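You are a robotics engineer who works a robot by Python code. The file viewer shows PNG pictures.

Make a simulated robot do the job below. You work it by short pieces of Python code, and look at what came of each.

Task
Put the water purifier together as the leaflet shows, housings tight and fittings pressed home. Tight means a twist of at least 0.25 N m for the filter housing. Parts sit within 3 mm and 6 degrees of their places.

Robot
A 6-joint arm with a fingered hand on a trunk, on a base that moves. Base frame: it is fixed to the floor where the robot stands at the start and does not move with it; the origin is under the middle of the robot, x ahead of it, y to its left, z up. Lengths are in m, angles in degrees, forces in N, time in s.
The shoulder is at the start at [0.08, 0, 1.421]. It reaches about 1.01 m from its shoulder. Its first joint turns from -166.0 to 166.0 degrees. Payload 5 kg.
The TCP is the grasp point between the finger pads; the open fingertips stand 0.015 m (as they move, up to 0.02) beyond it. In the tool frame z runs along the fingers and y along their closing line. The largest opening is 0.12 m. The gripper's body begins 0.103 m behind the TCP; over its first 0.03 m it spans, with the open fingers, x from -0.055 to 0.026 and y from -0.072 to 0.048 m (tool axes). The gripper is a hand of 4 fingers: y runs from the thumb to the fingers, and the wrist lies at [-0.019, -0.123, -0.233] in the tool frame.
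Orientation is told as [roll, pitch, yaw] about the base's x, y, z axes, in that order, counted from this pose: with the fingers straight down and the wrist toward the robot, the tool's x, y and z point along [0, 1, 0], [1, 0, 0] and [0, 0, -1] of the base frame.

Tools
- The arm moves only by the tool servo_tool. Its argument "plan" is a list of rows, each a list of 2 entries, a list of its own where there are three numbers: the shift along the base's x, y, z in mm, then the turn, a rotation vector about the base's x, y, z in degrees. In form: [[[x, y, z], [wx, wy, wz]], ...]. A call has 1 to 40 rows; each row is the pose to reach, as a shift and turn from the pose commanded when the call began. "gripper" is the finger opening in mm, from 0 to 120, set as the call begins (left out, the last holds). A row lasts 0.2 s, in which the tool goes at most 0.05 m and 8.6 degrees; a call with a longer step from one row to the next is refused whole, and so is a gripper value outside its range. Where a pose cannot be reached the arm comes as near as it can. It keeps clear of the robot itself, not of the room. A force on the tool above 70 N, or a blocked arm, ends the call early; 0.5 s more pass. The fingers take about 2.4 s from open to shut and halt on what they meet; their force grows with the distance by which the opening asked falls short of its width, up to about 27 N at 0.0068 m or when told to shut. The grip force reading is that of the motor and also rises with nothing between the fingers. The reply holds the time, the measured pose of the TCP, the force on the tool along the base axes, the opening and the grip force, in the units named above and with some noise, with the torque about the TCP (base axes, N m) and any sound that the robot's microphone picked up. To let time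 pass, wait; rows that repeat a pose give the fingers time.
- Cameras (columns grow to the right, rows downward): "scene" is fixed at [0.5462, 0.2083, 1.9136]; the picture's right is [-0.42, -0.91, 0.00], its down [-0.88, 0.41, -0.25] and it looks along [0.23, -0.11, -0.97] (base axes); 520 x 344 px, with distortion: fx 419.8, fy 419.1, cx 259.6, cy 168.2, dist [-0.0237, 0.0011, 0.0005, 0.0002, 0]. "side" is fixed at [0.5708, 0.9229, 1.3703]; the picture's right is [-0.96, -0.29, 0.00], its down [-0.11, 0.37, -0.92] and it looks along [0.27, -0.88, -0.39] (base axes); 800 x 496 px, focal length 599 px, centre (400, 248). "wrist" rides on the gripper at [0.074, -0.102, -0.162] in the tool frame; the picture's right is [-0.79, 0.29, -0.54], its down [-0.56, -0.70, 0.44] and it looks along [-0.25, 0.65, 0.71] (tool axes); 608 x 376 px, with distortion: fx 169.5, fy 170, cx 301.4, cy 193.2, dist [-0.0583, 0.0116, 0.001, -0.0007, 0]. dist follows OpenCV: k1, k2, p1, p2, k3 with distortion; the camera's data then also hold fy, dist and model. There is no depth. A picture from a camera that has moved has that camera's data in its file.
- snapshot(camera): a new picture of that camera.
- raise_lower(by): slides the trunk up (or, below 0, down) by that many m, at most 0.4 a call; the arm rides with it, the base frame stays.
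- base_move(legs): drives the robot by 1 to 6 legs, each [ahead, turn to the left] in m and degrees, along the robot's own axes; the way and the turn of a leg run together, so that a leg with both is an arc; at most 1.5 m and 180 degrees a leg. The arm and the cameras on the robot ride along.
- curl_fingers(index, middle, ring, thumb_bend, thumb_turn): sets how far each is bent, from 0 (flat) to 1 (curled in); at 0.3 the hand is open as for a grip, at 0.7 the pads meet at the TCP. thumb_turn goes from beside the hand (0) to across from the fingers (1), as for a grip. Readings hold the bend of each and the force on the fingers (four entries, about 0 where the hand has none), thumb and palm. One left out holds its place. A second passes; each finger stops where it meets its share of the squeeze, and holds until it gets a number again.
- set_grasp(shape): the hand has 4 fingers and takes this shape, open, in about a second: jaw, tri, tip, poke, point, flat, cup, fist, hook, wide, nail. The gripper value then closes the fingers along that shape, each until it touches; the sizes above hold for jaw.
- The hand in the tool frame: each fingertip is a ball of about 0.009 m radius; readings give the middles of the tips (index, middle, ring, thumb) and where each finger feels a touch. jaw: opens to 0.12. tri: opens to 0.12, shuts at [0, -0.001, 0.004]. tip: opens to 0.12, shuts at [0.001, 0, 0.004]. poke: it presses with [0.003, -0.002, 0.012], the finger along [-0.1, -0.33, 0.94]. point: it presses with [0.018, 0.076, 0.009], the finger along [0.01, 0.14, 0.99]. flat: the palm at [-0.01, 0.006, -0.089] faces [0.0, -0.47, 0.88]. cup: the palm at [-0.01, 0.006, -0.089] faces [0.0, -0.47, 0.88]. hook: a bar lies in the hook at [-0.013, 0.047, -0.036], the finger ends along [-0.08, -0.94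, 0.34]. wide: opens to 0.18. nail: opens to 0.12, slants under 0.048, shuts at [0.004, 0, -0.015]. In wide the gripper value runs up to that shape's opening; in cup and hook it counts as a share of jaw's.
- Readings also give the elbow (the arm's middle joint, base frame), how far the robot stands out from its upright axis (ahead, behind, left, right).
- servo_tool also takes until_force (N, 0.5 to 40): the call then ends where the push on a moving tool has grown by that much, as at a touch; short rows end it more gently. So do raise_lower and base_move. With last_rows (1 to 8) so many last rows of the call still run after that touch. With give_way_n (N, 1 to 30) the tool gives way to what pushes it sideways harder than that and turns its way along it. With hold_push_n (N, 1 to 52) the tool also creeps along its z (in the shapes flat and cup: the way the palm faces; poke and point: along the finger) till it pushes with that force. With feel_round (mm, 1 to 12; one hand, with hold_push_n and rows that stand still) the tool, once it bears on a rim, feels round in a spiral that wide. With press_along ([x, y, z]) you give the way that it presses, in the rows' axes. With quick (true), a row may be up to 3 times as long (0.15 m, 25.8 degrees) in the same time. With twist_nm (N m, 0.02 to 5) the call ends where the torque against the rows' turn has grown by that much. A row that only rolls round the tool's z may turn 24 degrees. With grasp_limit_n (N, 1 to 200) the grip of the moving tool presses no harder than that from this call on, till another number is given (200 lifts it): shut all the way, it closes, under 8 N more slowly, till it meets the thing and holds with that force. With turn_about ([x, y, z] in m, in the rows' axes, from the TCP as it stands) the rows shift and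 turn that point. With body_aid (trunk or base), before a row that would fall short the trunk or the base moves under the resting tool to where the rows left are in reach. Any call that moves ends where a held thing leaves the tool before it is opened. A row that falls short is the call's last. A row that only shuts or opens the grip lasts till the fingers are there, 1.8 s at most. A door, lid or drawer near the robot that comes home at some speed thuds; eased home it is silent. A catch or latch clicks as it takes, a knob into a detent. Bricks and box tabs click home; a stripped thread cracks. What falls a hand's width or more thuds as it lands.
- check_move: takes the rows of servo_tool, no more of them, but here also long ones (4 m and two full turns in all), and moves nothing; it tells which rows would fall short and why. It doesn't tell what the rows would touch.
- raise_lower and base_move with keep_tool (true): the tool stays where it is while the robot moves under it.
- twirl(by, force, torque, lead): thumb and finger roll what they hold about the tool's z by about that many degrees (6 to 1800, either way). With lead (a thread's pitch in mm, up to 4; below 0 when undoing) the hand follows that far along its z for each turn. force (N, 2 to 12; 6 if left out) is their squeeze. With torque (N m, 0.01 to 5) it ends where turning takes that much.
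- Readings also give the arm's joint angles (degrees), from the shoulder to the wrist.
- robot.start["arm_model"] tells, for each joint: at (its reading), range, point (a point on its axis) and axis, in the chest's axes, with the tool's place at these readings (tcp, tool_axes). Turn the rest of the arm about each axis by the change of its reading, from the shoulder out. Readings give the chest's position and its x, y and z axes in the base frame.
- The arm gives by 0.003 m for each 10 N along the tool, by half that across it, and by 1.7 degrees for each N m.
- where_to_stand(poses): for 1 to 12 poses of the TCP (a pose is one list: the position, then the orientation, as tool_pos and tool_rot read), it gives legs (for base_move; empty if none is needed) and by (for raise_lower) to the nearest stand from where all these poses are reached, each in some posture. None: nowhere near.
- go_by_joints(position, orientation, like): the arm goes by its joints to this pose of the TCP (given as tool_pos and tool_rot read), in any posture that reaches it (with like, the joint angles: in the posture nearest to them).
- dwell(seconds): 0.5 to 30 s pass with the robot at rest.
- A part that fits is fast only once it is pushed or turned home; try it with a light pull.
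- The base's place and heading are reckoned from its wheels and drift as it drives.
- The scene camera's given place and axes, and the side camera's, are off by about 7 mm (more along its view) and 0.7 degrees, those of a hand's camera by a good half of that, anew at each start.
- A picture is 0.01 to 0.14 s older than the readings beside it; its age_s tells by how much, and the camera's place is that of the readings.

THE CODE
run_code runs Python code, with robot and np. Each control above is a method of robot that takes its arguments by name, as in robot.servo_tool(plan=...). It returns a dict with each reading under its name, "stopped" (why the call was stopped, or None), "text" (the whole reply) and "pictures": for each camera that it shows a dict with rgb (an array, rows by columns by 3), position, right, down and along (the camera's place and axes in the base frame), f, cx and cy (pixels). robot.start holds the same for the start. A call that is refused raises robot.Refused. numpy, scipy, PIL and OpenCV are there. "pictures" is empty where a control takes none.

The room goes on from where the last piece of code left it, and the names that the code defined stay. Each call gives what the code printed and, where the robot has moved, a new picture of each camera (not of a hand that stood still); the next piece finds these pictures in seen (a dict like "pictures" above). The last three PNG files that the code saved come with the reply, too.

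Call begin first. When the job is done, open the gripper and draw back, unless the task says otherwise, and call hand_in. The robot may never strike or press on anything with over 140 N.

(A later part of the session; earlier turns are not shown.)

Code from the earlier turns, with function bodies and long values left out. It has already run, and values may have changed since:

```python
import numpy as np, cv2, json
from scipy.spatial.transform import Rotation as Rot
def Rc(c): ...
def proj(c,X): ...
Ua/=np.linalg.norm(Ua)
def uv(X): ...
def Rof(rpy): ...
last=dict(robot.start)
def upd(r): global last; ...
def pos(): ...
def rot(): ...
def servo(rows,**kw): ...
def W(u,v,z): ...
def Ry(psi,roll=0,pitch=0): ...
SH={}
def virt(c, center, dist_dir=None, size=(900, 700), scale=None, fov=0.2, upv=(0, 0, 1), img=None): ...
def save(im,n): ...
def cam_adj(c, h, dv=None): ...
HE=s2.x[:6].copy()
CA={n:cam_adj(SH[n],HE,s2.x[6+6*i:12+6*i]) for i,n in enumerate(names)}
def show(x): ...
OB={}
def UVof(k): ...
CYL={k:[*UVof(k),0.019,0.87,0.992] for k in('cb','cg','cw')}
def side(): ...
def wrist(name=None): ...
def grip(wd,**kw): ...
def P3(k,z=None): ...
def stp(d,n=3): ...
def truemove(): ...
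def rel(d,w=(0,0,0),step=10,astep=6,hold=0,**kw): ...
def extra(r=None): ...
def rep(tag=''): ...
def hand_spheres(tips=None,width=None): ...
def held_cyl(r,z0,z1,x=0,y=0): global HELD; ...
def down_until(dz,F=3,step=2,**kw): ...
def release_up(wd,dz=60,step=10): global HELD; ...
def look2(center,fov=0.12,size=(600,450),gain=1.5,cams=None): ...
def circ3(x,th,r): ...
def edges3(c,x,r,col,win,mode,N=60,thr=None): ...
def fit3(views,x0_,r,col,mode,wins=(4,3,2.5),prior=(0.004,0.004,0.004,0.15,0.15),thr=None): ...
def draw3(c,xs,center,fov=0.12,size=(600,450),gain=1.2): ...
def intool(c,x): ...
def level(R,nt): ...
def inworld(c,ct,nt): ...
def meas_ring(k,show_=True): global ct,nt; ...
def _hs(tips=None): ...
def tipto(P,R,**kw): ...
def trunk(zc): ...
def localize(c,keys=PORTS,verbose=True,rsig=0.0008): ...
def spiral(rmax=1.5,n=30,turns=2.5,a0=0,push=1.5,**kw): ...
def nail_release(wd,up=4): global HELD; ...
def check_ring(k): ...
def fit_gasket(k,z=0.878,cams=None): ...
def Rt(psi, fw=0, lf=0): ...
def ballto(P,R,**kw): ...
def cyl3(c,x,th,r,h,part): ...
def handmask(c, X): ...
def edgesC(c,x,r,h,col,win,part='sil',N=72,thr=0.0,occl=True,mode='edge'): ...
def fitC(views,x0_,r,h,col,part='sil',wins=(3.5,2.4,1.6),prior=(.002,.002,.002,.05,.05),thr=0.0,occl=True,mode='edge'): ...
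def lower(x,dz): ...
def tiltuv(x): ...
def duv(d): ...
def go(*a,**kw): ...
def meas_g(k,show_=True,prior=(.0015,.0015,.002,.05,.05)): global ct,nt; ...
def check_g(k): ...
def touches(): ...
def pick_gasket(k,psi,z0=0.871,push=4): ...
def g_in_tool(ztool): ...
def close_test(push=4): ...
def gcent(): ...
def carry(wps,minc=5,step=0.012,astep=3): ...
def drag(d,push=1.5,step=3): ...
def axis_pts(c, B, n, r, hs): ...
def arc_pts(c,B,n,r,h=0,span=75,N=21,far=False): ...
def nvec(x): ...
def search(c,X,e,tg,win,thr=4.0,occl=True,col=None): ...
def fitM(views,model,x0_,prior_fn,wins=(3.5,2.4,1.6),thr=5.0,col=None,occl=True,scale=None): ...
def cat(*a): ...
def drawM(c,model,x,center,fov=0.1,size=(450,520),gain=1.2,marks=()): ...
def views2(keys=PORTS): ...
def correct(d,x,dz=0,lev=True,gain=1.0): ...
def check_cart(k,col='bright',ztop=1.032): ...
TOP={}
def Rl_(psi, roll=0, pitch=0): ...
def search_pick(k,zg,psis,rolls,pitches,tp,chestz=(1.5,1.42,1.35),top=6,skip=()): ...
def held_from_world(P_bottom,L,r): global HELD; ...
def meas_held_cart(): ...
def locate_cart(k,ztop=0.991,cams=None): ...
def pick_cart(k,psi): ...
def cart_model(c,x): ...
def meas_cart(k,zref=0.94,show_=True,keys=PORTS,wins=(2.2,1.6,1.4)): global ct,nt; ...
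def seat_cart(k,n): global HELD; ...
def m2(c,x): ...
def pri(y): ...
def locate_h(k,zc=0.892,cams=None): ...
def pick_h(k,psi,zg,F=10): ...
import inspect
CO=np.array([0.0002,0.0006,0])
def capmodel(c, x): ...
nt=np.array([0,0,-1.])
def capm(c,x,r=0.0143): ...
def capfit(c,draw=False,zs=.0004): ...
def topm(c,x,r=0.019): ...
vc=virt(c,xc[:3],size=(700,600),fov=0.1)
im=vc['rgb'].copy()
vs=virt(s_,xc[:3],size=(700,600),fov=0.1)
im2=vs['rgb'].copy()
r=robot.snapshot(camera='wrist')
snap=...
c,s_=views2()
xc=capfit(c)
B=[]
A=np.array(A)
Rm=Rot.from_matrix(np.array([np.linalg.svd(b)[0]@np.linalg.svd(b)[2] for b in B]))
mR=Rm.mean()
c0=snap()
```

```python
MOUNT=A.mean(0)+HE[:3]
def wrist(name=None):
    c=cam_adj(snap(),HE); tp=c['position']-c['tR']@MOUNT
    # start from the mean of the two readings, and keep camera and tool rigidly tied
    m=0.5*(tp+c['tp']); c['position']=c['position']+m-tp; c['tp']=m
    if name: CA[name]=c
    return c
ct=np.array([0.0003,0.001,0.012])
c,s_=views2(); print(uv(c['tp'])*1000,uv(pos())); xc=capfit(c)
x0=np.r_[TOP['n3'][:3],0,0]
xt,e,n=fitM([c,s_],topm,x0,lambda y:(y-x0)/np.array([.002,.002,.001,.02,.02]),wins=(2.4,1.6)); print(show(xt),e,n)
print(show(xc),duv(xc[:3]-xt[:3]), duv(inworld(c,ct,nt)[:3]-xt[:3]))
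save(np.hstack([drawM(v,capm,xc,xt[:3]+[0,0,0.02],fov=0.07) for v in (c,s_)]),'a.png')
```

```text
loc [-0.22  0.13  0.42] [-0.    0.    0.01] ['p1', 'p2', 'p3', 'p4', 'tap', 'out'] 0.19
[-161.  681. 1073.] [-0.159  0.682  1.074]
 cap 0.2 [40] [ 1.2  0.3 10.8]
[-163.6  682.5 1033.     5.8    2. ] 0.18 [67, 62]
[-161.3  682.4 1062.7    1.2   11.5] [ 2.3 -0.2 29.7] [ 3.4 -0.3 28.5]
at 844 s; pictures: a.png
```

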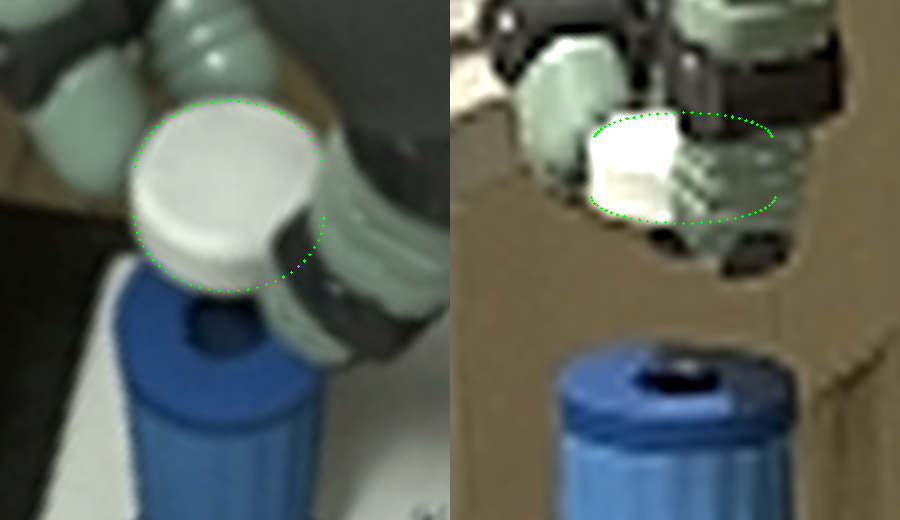

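```python
ct=np.array([0.0008,0.0006,0.0113]); TOP['n3']=np.r_[xt[:3],0,0]
def cap_off(k,draw=True):
    c,s_=views2(); xc=inworld(c,ct,nt); d=xc[:3]-TOP[k][:3]; print(' off',duv(d))
    if draw: save(np.hstack([drawM(v,capm,xc,TOP[k][:3]+[0,0,0.008],fov=0.08,marks=[(TOP[k],0.019)]) for v in (c,s_)]),'a.png')
    return d
d=inworld(c,ct,nt)[:3]-xt[:3]
rel(np.r_[-d[:2],0.0115-d[2]]*1000,step=4,hold=2); d=cap_off('n3')
```

```text
loc [-0.09  0.22  0.06] [-0.   -0.    0.07] ['p1', 'p2', 'p3', 'p4', 'tap', 'out'] 0.19
 off [-0.7  0.7 11.1]
at 845 s; pictures: scene, wrist, side, a.png
```

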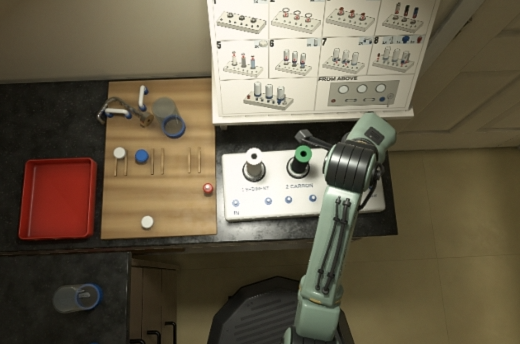

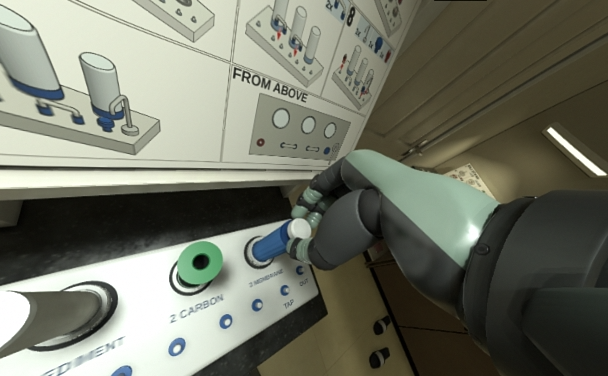

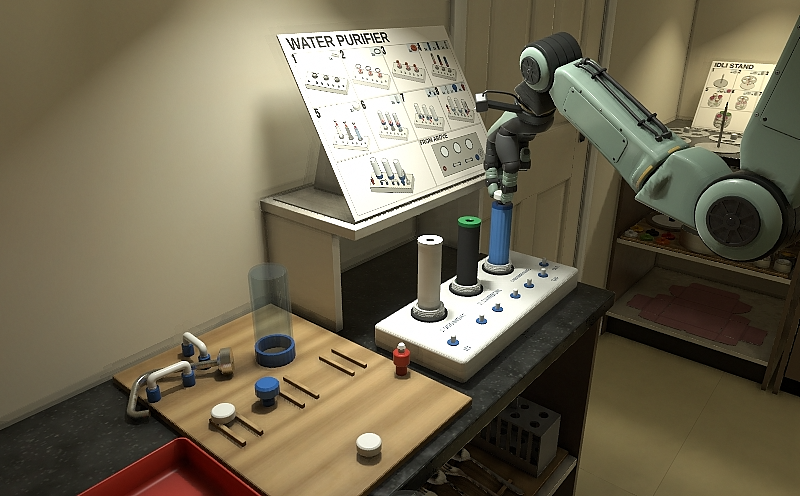

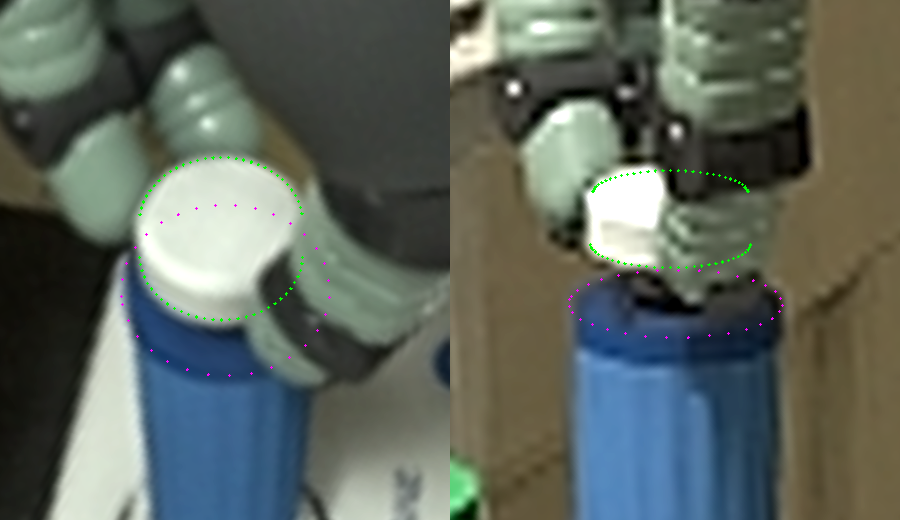

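```python
rel(np.r_[-d[:2],0]*1000,step=2,hold=1)
z0=pos()[2]; r=down_until(12,F=1.8,step=1); print(r['stopped'],(pos()[2]-z0)*1000); rep(); d=cap_off('n3')
```

```text
stopped in row 8: the force on the tool changed by as much as was asked; the commanded pose now lies on the row's line, as far along as the tool got -5.400000000000071
 uvz [-0.163, 0.683, 1.049] psi -44.8 rp [0.1, 0.1] F [0.4, 0.8, 0.2] T [-0.01, 0.0, 0.03] w 0.0232 g 4.2 ff [2.7, 2.7, 0.0, 0.0, 4.0, 0.0] ['touch: [[0.0077, 0.0135, 0.0054], [-0.0078, 0.0151, 0.008], -, [0.0014, -0.0143, 0.0033]]', "stopped in row 8: the force on the tool changed by as much as was asked; the commanded pose now lies on the row's line, as far along as the tool got"]
  loc [-0.48  1.13 -0.39] [-0.    0.    0.02] ['p2', 'p3', 'p4', 'tap', 'out'] 0.17
 off [-0.9  0.9  4.4]
at 848 s; pictures: scene, wrist, side, a.png
```

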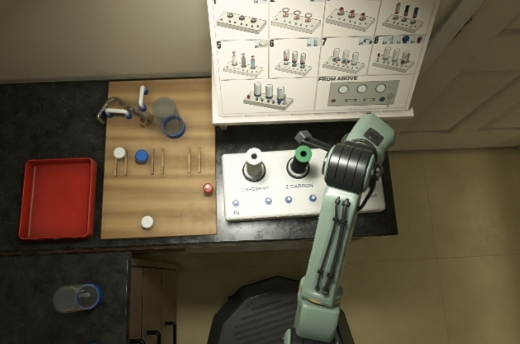

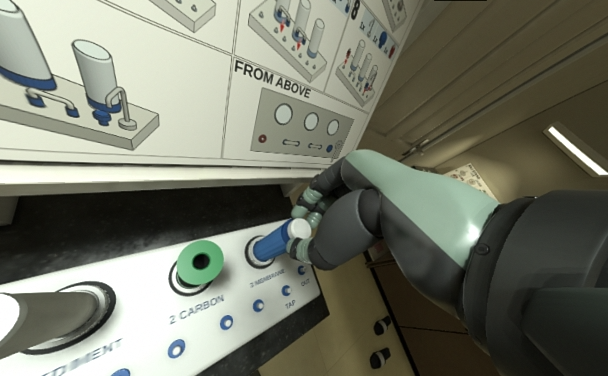

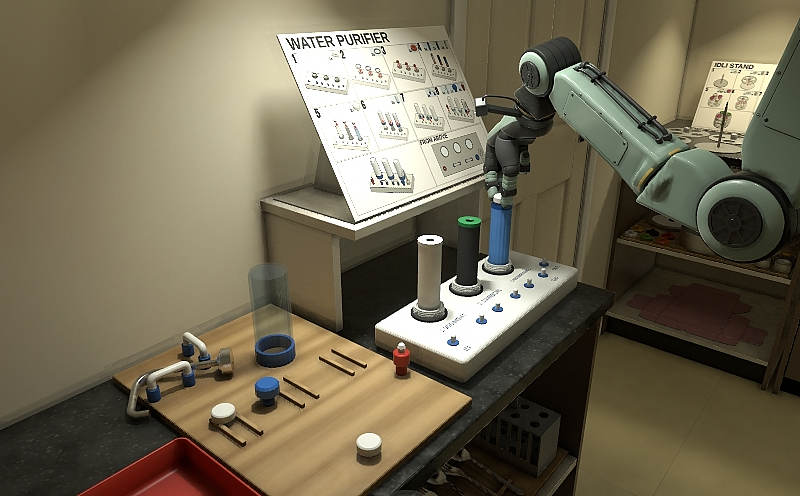

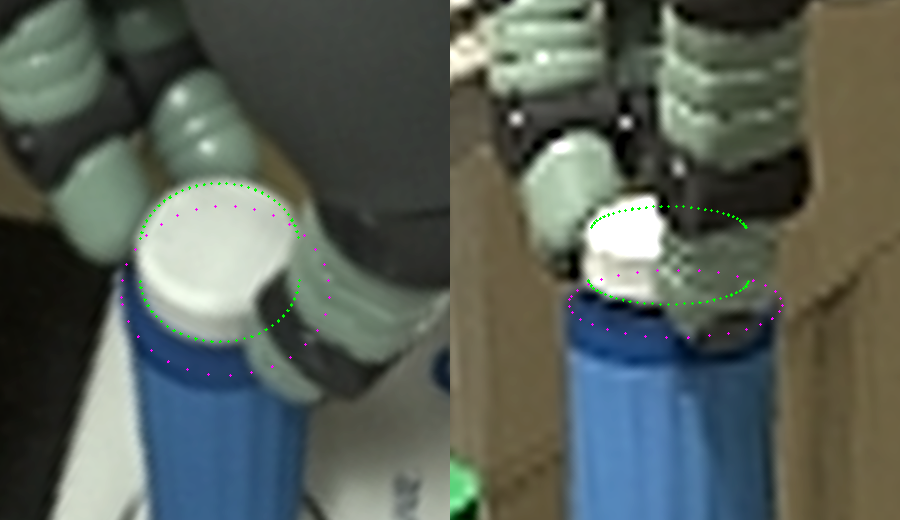

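```python
c,s_=views2()
x0=inworld(c,ct,nt)
xc,e,n=fitM([c,s_],capm,x0,lambda y:(y-x0)/np.array([.002,.002,.002,.1,.1]),col='bright',thr=8); print(e,n,show(xc),tiltuv(xc),intool(c,xc))
x0=TOP['n3']
def topm2(c,x,r=0.019):
    n=nvec(x); B=x[:3]
    return cat(axis_pts(c,B,n,0.018,np.linspace(-0.07,-0.012,14)),arc_pts(c,B,n,r,-0.0055,span=80,N=25))
xt,e,n=fitM([c,s_],topm2,x0,lambda y:(y-x0)/np.array([.002,.002,.0005,.02,.02]),wins=(2.4,1.6)); print(show(xt),e,n,show(x0))
save(np.vstack([look2(xt[:3]+[0,0,0.008],fov=0.07,cams=(c,s_),gain=1.1,size=(450,520)),np.hstack([drawM(v,capm,xc,xt[:3]+[0,0,0.008],fov=0.07,marks=[(xt,0.019)]) for v in (c,s_)])]),'a.png')
```

```text
loc [-0.48  1.13 -0.44] [-0.    0.    0.01] ['p2', 'p3', 'p4', 'tap', 'out'] 0.16
0.17 [43, 26] [-165.1  683.1 1038.9   55.7   77.5] [-5.3  1.3] (array([ 0.0009, -0.    ,  0.0097]), array([ 0.0834, -0.0503, -0.9952]))
[-163.7  683.  1032.7    3.6   -5.8] 0.16 [36, 53] [-163.6  682.5 1033.     0.     0. ]
at 848 s; pictures: a.png
```

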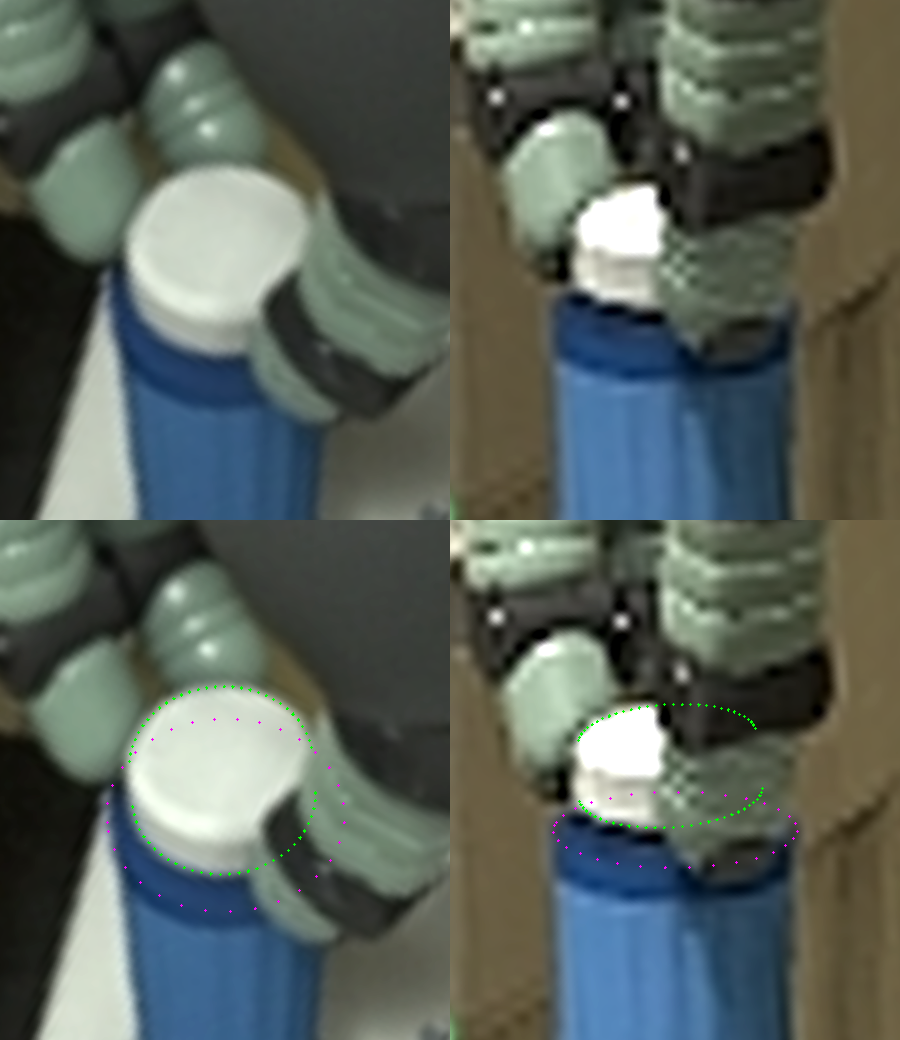

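```python
rel(Ua*1.3,step=1,hold=1); rep()
z0=pos()[2]; r=down_until(5,F=3,step=0.7); print(r['stopped'],(pos()[2]-z0)*1000); rep()
def cap_state(k,fov=0.07):
    c,s_=views2(); x0=inworld(c,ct,nt)
    xc,e,n=fitM([c,s_],capm,x0,lambda y:(y-x0)/np.array([.002,.002,.003,.1,.1]),col='bright',thr=8); print(' cap',e,n,duv(xc[:3]-TOP[k][:3]),tiltuv(xc),np.round(intool(c,xc)[0]*1000,1))
    save(np.vstack([look2(TOP[k][:3]+[0,0,0.008],fov=fov,cams=(c,s_),gain=1.1,size=(450,450)),np.hstack([drawM(v,capm,xc,TOP[k][:3]+[0,0,0.008],fov=fov,size=(450,450),marks=[(TOP[k],0.019)]) for v in (c,s_)])]),'a.png'); return xc
xc=cap_state('n3')
```

```text
uvz [-0.163, 0.682, 1.049] psi -44.8 rp [0.2, 0.1] F [0.3, 0.1, 0.4] T [0.01, 0.0, 0.03] w 0.0231 g 4.0 ff [2.6, 2.3, 0.0, 0.1, 3.9, 0.0] ['touch: [[0.0082, 0.0144, 0.0059], [-0.0075, 0.0138, 0.0064], -, [0.0005, -0.0136, 0.0031]]']
stopped in row 6: the force on the tool changed by as much as was asked; the commanded pose now lies on the row's line, as far along as the tool got -0.39999999999995595
 uvz [-0.162, 0.682, 1.048] psi -44.8 rp [0.1, 0.0] F [0.3, 0.4, -0.5] T [-0.05, 0.01, 0.01] w 0.0232 g 3.8 ff [2.6, 3.5, 0.0, 0.1, 4.0, 0.0] ['touch: [[0.0074, 0.0132, 0.0047], [-0.0079, 0.0155, 0.0092], -, [0.0012, -0.0137, 0.0034]]', "stopped in row 6: the force on the tool changed by as much as was asked; the commanded pose now lies on the row's line, as far along as the tool got"]
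  loc [ 0.02  0.04 -0.24] [-0.01  0.   -0.01] ['p2', 'p3', 'p4', 'tap', 'out'] 0.19
 cap 0.04 [43, 27] [ 0.  -0.3  5.3] [-5.5  0.4] [ 1.  -0.2  9.9]
at 851 s; pictures: scene, wrist, side, a.png
```

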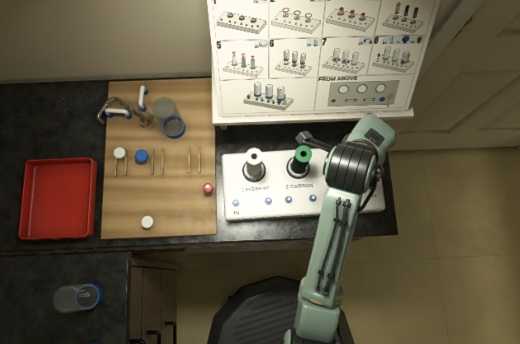

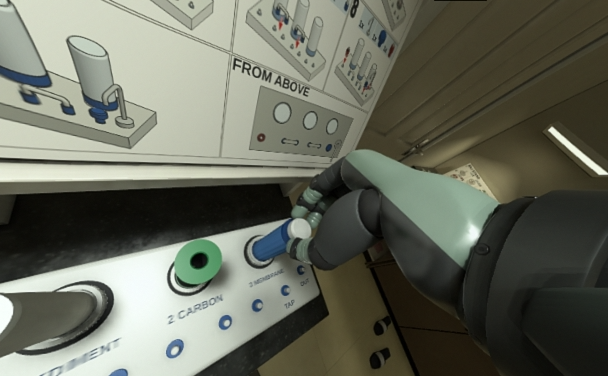

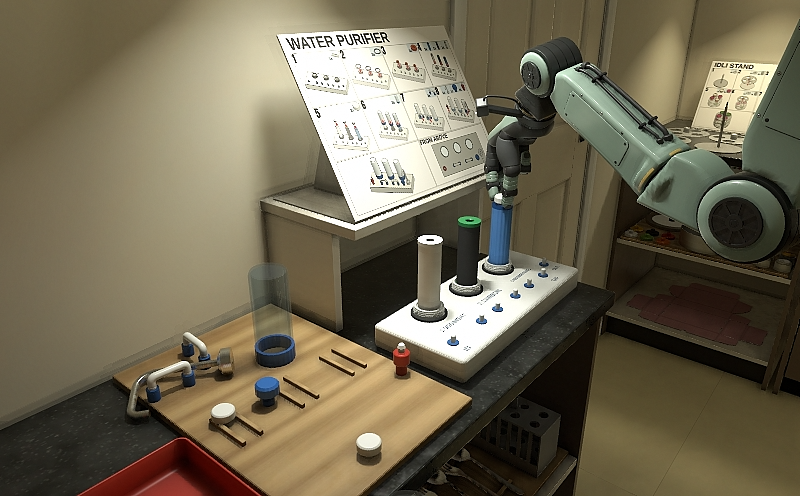

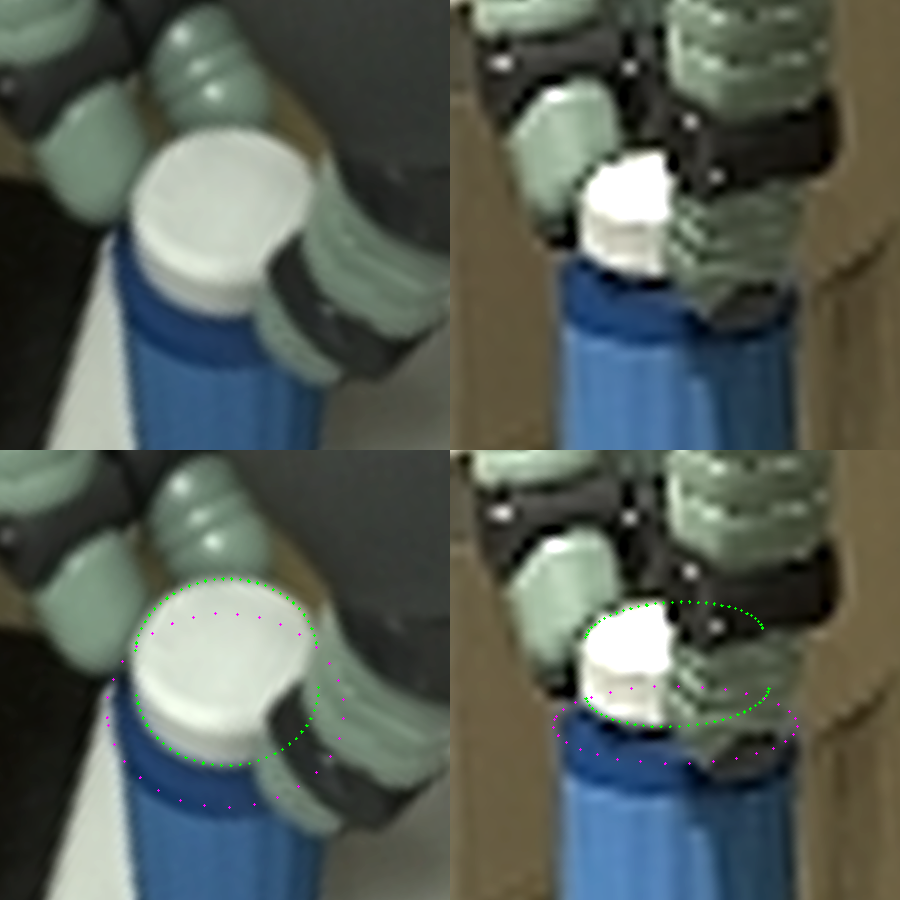

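```python
rel([0,0,0.5],step=1,hold=1); grip(30); rep(); HELD=[]
xc=cap_state('n3')
```

```text
uvz [-0.162, 0.682, 1.048] psi -44.8 rp [0.1, 0.1] F [-0.14, 0.08, 0.22] T [0.03, 0.04, -0.02] w 0.0295 g 0.1 ff [0.0, 0.0, 0.0, 0.0, 0.0, 0.0] []
  loc [-0.17  0.07 -0.32] [-0.01  0.   -0.03] ['p2', 'p3', 'p4', 'tap', 'out'] 0.19
 cap 0.13 [46, 30] [ 0.2 -0.2  0.9] [-4.9  1.2] [ 1.2  0.2 14.2]
at 852 s; pictures: scene, wrist, side, a.png
```

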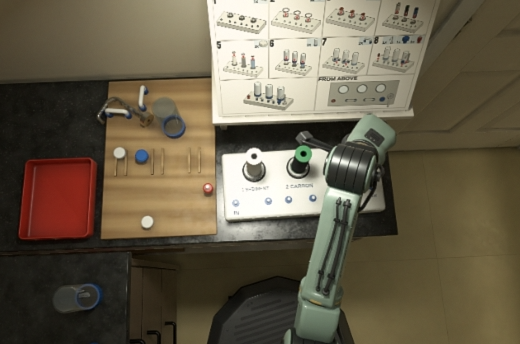

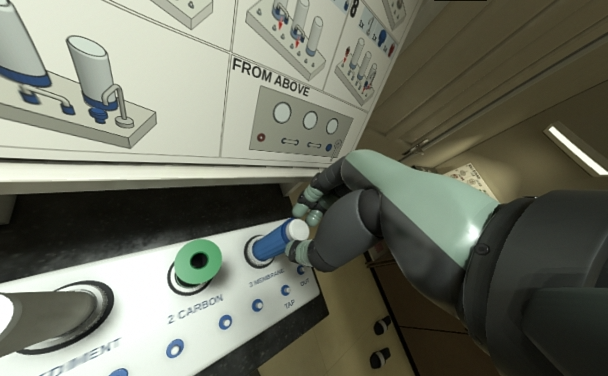

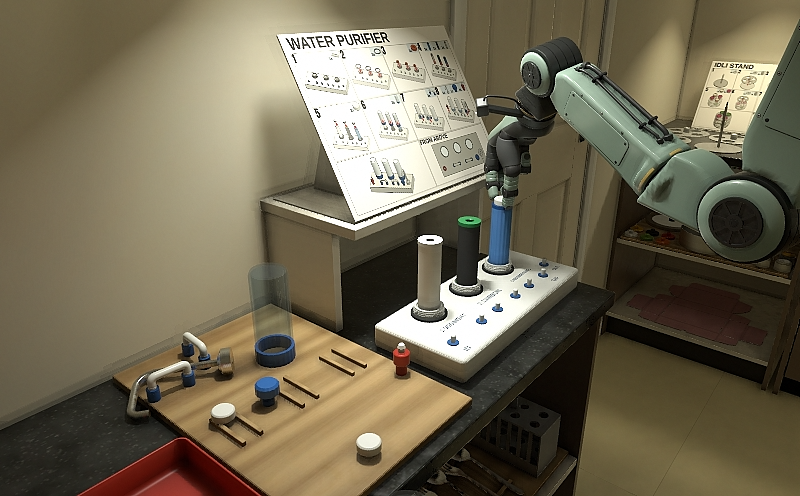

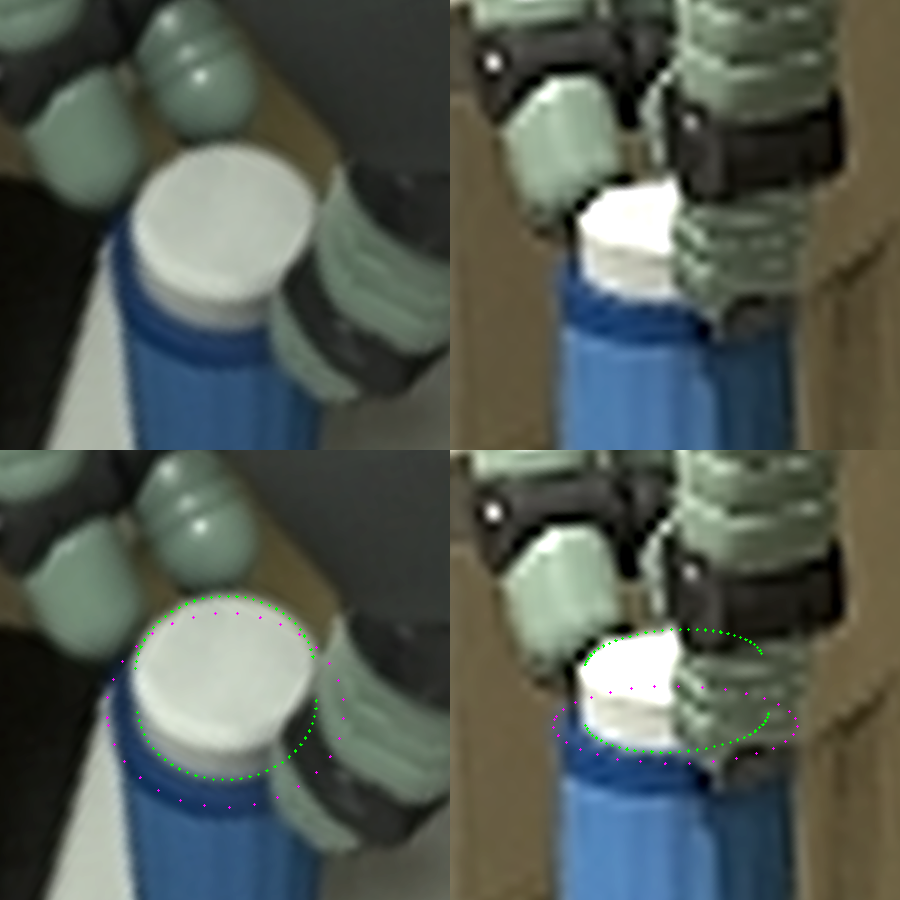

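```python
grip(36); rel([0,0,24],step=6,hold=1)
CYL['cb'][4]=1.044
c,s_=views2(); im1=look2(TOP['n3'][:3]+[0,0,0.005],fov=0.07,cams=(c,s_),gain=1.1,size=(450,450))
grip(0,grasp_limit_n=4); rep(); print(last['fingertips'])
z0=pos()[2]; r=down_until(18,F=4,step=1); print(r['stopped'],(pos()[2]-z0)*1000); rep()
r=servo([[[0,0,0],[0,0,0]]]*8,hold_push_n=6); rep()
c,s_=views2(); im2=look2(TOP['n3'][:3]+[0,0,0.005],fov=0.07,cams=(c,s_),gain=1.1,size=(450,450))
rel([0,0,25],step=6,hold=1)
c,s_=views2(); im3=look2(TOP['n3'][:3]+[0,0,0.005],fov=0.07,cams=(c,s_),gain=1.1,size=(450,450))
save(np.vstack([im1,im2,im3]),'a.png')
```

```text
loc [-1.2  -0.11 -0.38] [-0.    0.    0.08] ['p1', 'p2', 'p3', 'p4', 'tap', 'out'] 0.17
 uvz [-0.163, 0.683, 1.072] psi -44.8 rp [0.1, 0.1] F [0.0, 0.12, -0.14] T [-0.02, -0.01, 0.0] w 0.0 g 3.7 ff [0.0, 0.1, 0.0, 0.0, 0.0, 0.0] []
[[0.0119, 0.0057, 0.0041], [-0.0112, 0.0052, 0.0029], [-0.0333, -0.0081, -0.0687], [-0.0004, -0.0059, 0.0037]]
stopped in row 16: the force on the tool changed by as much as was asked; the commanded pose now lies on the row's line, as far along as the tool got -12.199999999999989
 uvz [-0.162, 0.682, 1.06] psi -44.8 rp [0.2, 0.1] F [0.3, 0.7, 0.3] T [0.02, 0.04, -0.02] w 0.0 g 3.9 ff [0.1, 0.0, 0.0, 0.0, 0.0, 0.0] ["stopped in row 16: the force on the tool changed by as much as was asked; the commanded pose now lies on the row's line, as far along as the tool got"]
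 uvz [-0.162, 0.682, 1.06] psi -44.8 rp [0.3, 0.0] F [-0.18, 0.54, 5.33] T [0.1, -0.02, -0.01] w 0.0 g 3.7 ff [0.0, 0.1, 0.0, 0.1, 8.8, 0.0] ['touch: [-, -, -, [0.0033, -0.0071, 0.011]]']
  loc [0.25 0.71 0.21] [ 0.01 -0.    0.03] ['p1', 'p2', 'p3', 'p4', 'tap', 'out'] 0.2
  loc [ 0.27 -0.14 -0.21] [ 0.   -0.    0.06] ['p1', 'p2', 'p3', 'p4', 'tap', 'out'] 0.19
at 863 s; pictures: scene, wrist, side, a.png
```

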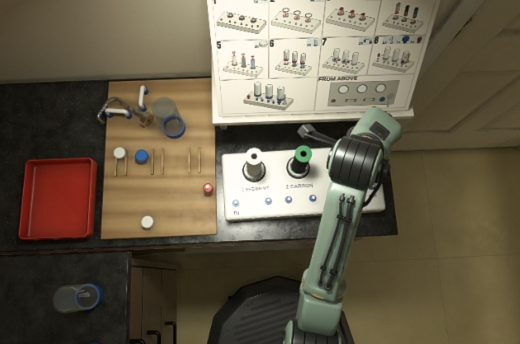

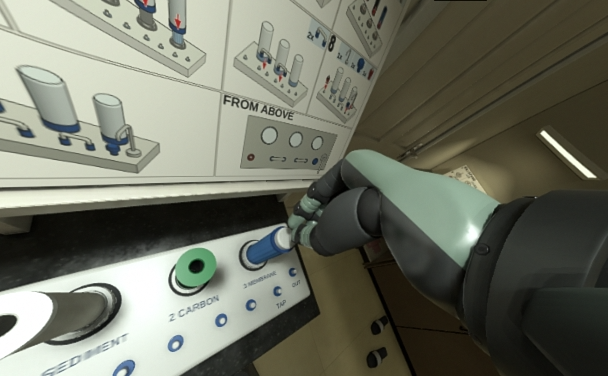

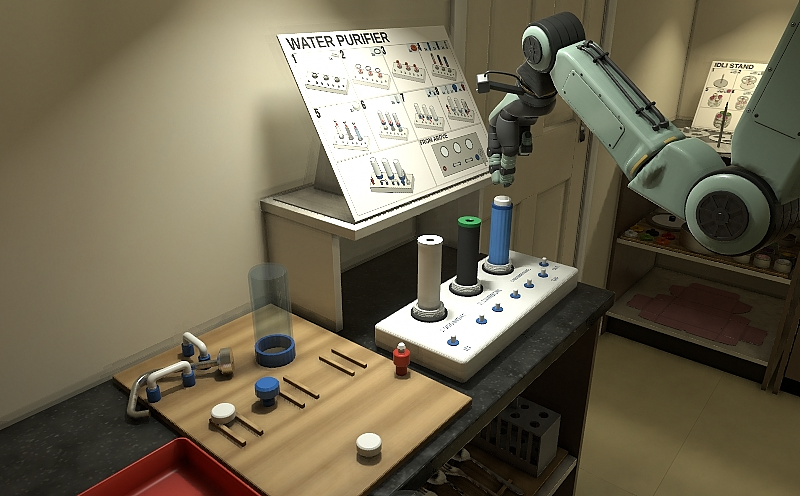

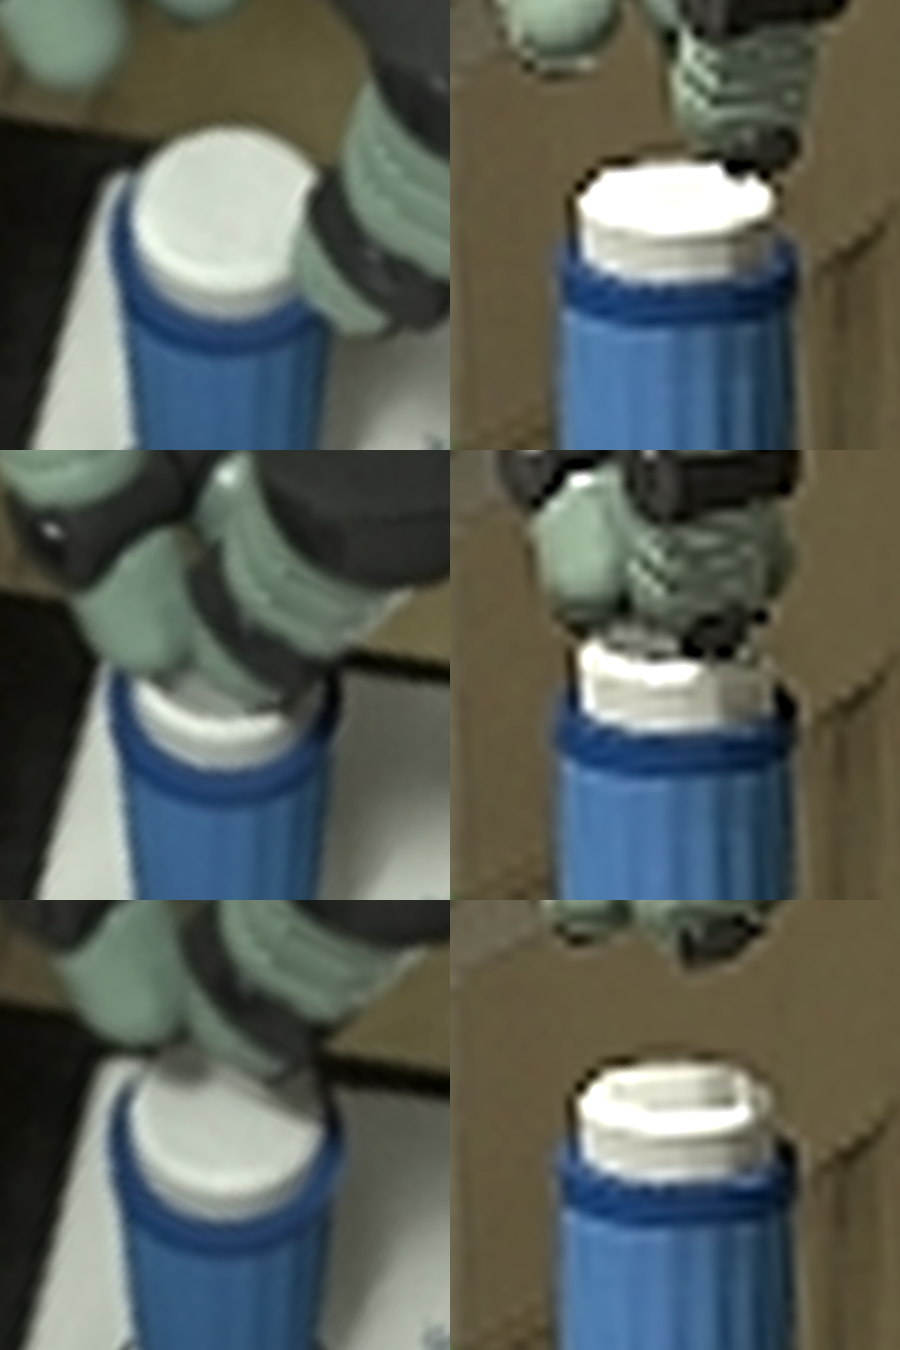

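```python
def cap_pick(k,psi=0,zg=0.8900,op=44):
    R=Ry(psi); p=P3(k,0)-R@CO
    go(p+[0,0,0.95],R,step=0.02,astep=4,gripper=op)
    go(p+[0,0,0.912],R,skip=(k,),step=0.008,hold=2,minc=4)
    c=wrist(); s_=side(); s_['tp'],s_['tR']=c['tp'],c['tR']; x=np.r_[P3(k,0.888),0,0]
    im=np.hstack([draw3(v,[(x,0.0145),(lower(x,0.009),0.0145)],P3(k,0.888),fov=0.1,gain=2) for v in (c,s_)])
    t=intool(c,x)[0]; print('cap in tool',np.round(t*1000,1))
    d=rot()@np.r_[t[:2]-CO[:2],0]; d[2]=zg-c['tp'][2]
    r=rel(d*1000,step=4,until_force=2.5,hold=1); rep()
    grip(34); grip(10,grasp_limit_n=4); rep()
    c=wrist(); s_=side(); s_['tp'],s_['tR']=c['tp'],c['tR']
    save(np.vstack([im,np.hstack([draw3(v,[(x,0.0145),(lower(x,0.009),0.0145)],P3(k,0.888),fov=0.1,gain=2) for v in (c,s_)])]),'a.png')
go(W(-0.20,0.61,1.11),Ry(-45),step=0.02)
go(W(-0.56,0.59,1.10),Ry(-20),step=0.03)
OB['k3'][:2]=W(-0.6542,0.575,0)[:2]
cap_pick('k3')
```

```text
go [-0.2    0.611  1.111] psi -44.8 err [ 1.3 -0.7  0.7] clr (24, 'cb') stop None
go [-0.56   0.587  1.1  ] psi -20.1 err [-2.3  1.2  0.5] clr (73, 'cb') stop None
go [-0.653  0.578  0.95 ] psi -0.1 err [ 2.4 -2.3 -0.2] clr (47, 'k3') stop None
go [-0.655  0.571  0.911] psi -0.1 err [-2.5  2.  -0.9] clr (28, 'board') stop None
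cap in tool [-1.3  3.4 23.2]
 uvz [-0.652, 0.574, 0.889] psi -0.1 rp [-0.1, 0.2] F [-0.2, 0.2, 1.2] T [0.02, 0.03, 0.01] w 0.0445 g 0.1 ff [0.0, 0.0, 0.0, 0.1, 0.0, 0.0] []
 uvz [-0.652, 0.575, 0.89] psi -0.1 rp [0.0, 0.2] F [-0.27, 0.03, 0.24] T [0.0, 0.0, 0.0] w 0.0225 g 4.0 ff [2.3, 2.0, 0.1, 0.0, 3.6, 0.0] ['touch: [[0.0065, 0.0147, 0.005], [-0.0071, 0.0139, 0.0045], -, [0.0013, -0.0127, 0.0026]]']
at 875 s; pictures: scene, wrist, side, a.png
```

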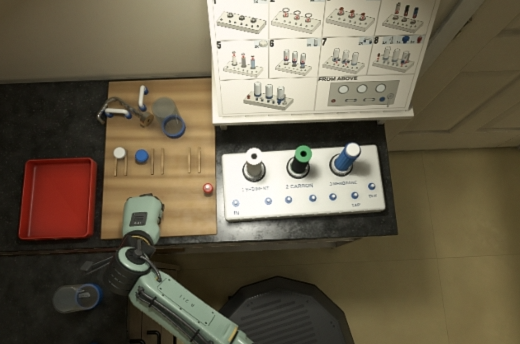

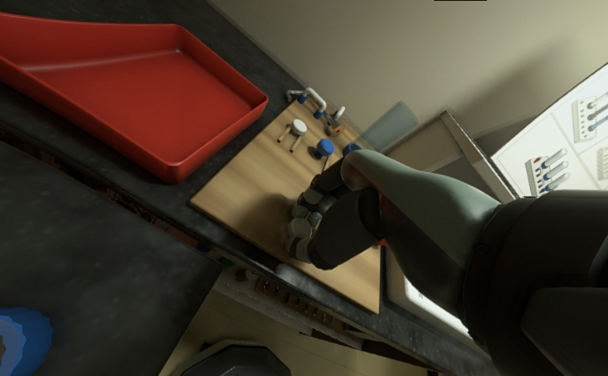

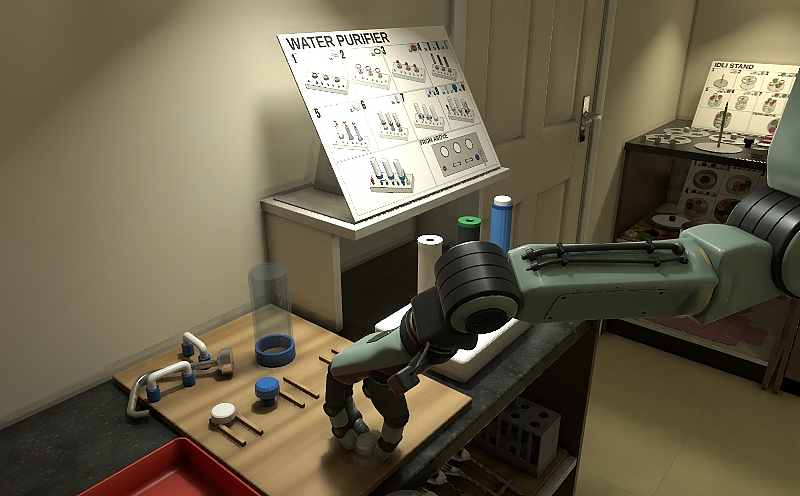

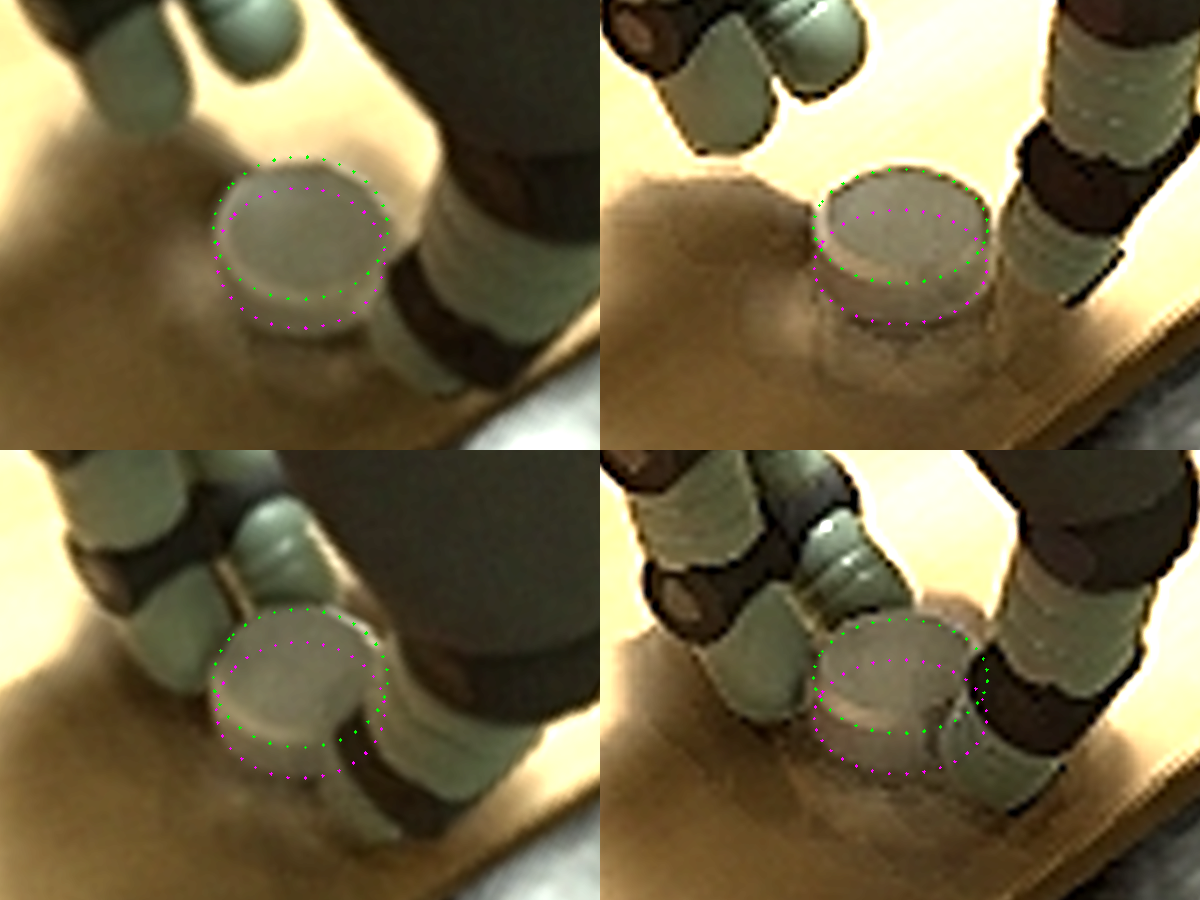

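```python
del CYL['k3']; held_cyl(0.015,0.002,0.02)
rel([0,0,20],step=4)
def cap_over(k):
    global ct
    R=Ry(-45); ct=np.array([0.0005,0.0008,0.011])
    carry([(np.r_[pos()[:2],1.09],rot()),(W(-0.56,0.59,1.11),Ry(-30)),(W(UVof(k)[0]-0.03,0.62,1.10),R),(np.r_[TOP[k][:2],1.033+0.03]-R@ct,R)],step=0.02,astep=4)
    servo([[[0,0,0],[0,0,0]]]*2)
    c,s_=views2(); x0=inworld(c,ct,nt)
    xc,e,n=fitM([c,s_],capm,x0,lambda y:(y-x0)/np.array([.001,.001,.001,.05,.05]),col='bright',thr=8); print(' cap',e,n,tiltuv(xc),np.round(intool(c,xc)[0]*1000,1))
    x0=np.r_[TOP[k][:3],0,0]
    xt,e,n=fitM([c,s_],topm,x0,lambda y:(y-x0)/np.array([.002,.002,.001,.02,.02]),wins=(2.4,1.6)); print(show(xt),e,n,show(x0))
    print(duv(xc[:3]-xt[:3]))
    save(np.vstack([np.hstack([drawM(v,capm,xc,xt[:3]+[0,0,0.018],fov=0.08) for v in (c,s_)]),np.hstack([drawM(v,topm,xt,xt[:3]+[0,0,0.005],fov=0.08) for v in (c,s_)])]),'a.png')
    return c,xc,xt
c,xc,xt=cap_over('n2')
```

```text
[-0.654  0.575  1.09 ] 0.0236 [2.3, 2.0, 0.0, 0.0, 4.2, 0.0] ['touch: [[0.0085, 0.0153, 0.0048], [-0.0066, 0.0136, 0.0045], -, [0.0012, -0.0145, 0.0028]]']
[-0.559  0.59   1.11 ] 0.0236 [2.3, 2.2, 0.0, 0.0, 4.0, 0.0] ['touch: [[0.0082, 0.0146, 0.0052], [-0.0071, 0.0142, 0.0049], -, [0.0006, -0.0136, 0.0023]]']
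[-0.301  0.619  1.1  ] 0.0236 [2.3, 1.9, 0.1, 0.1, 4.1, 0.0] ['touch: [[0.0076, 0.0148, 0.0048], [-0.0073, 0.0137, 0.0048], -, [0.0017, -0.0139, 0.0033]]']
[-0.275  0.681  1.072] 0.0236 [2.2, 1.9, 0.1, 0.1, 4.0, 0.1] ['touch: [[0.0076, 0.015, 0.0053], [-0.0066, 0.0146, 0.005], -, [0.0007, -0.0144, 0.0036]]']
  loc [-0.59  0.13 -0.49] [-0.05  0.01 -0.04] ['in', 'p1', 'p2', 'p3', 'p4', 'tap'] 0.18
 cap 0.2 [44, 26] [-6.2  0.2] [2.3 0.3 8.4]
[-272.9  682.  1033.2   -6.5   -3.5] 0.14 [53, 74] [-272.4  682.  1032.9    0.     0. ]
[-2.7  0.6 31. ]
at 886 s; pictures: scene, wrist, side, a.png
```

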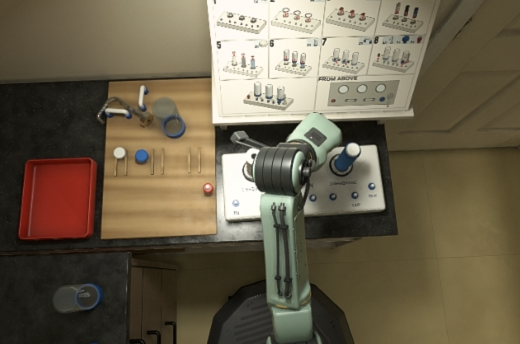

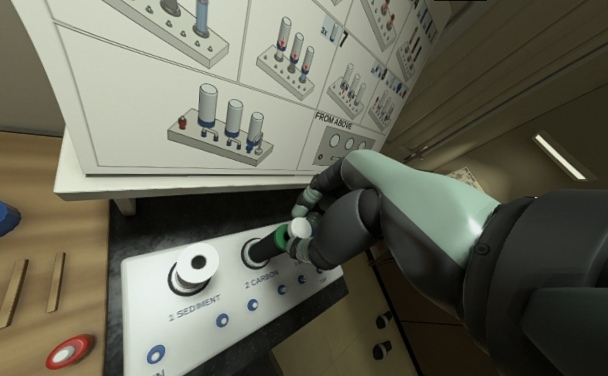

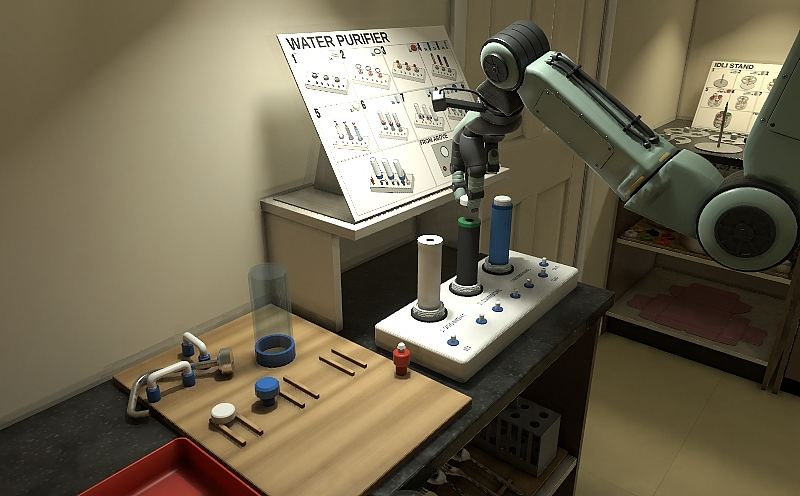

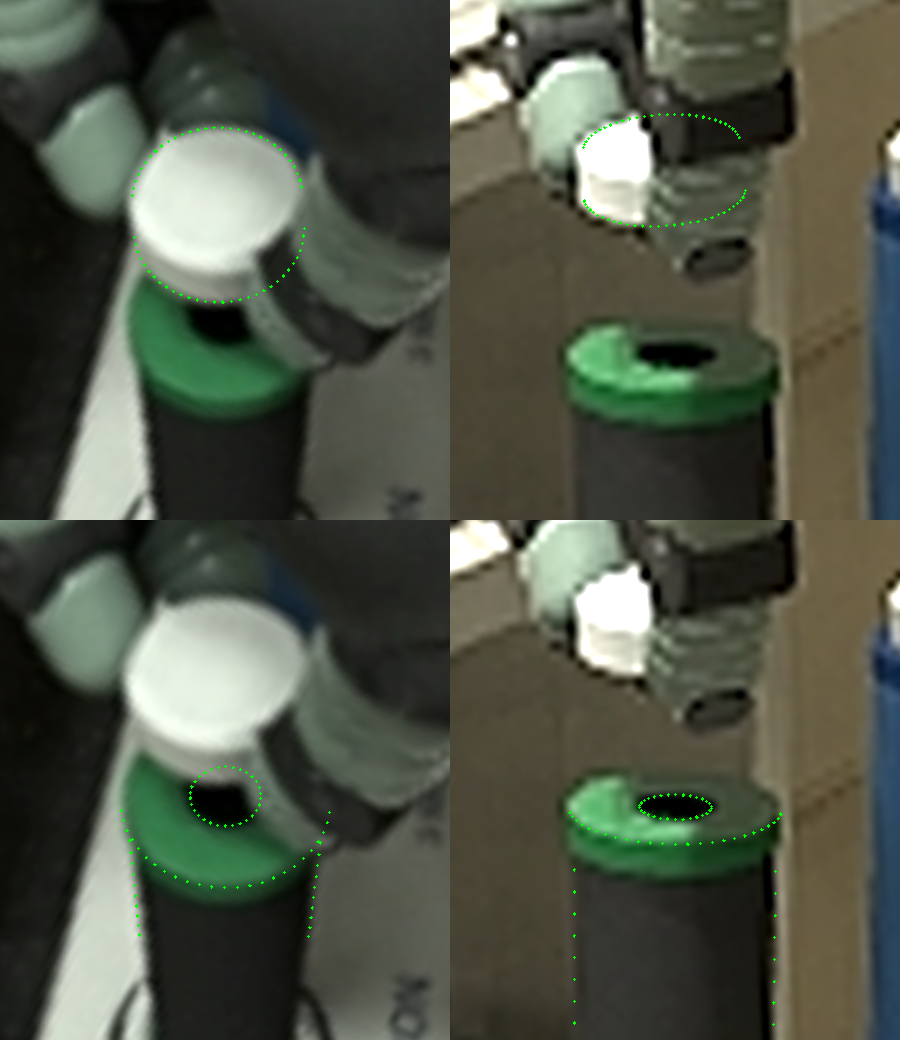

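```python
def cap_down(k,c,xc,xt):
    global ct
    TOP[k]=np.r_[xt[:3],0,0]; ct=intool(c,xc)[0]
    d=xc[:3]-xt[:3]
    rel(np.r_[-d[:2],0.012-d[2]]*1000,step=4,hold=2); d=cap_off(k,False)
    for i in range(2):
        if np.linalg.norm(d[:2])>0.0005:
            rel(np.r_[-d[:2],0]*1000,step=2,hold=2); d=cap_off(k,False)
    z0=pos()[2]; r=down_until(10,F=2,step=0.8); print(r['stopped'],(pos()[2]-z0)*1000); rep()
    return cap_state(k)
xc=cap_down('n2',c,xc,xt)
```

```text
loc [-0.57 -0.27 -0.18] [-0.15  0.01 -0.05] ['in', 'p1', 'p2', 'p3', 'p4', 'tap'] 0.19
 off [ 0.2 -0.5 12.6]
  loc [-0.03 -0.13 -0.48] [-0.04  0.01 -0.03] ['in', 'p1', 'p2', 'p3', 'p4', 'tap'] 0.19
 off [-0.3  1.1 12. ]
  loc [-0.17  0.52 -1.33] [-0.03  0.01 -0.04] ['in', 'p1', 'p2', 'p3', 'p4', 'tap'] 0.18
 off [-0.4  0.1 12. ]
stopped in row 11: the force on the tool changed by as much as was asked; the commanded pose now lies on the row's line, as far along as the tool got -5.399999999999849
 uvz [-0.272, 0.681, 1.05] psi -44.7 rp [-0.2, -0.5] F [0.2, -0.3, 0.6] T [-0.02, 0.02, -0.01] w 0.0223 g 2.8 ff [2.4, 3.2, 0.0, 0.0, 3.8, 0.0] ['touch: [[0.008, 0.0151, 0.0051], [-0.0067, 0.0149, 0.0092], -, [0.0025, -0.0127, 0.0035]]', "stopped in row 11: the force on the tool changed by as much as was asked; the commanded pose now lies on the row's line, as far along as the tool got"]
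  loc [-0.08 -0.72 -1.13] [-0.08  0.01 -0.02] ['in', 'p1', 'p2', 'p3', 'p4', 'tap'] 0.18
 cap 0.18 [16, 20] [-0.2 -1.1  8.1] [-11.   10.4] [ 1.3 -0.7  7.2]
at 892 s; pictures: scene, wrist, side, a.png
```

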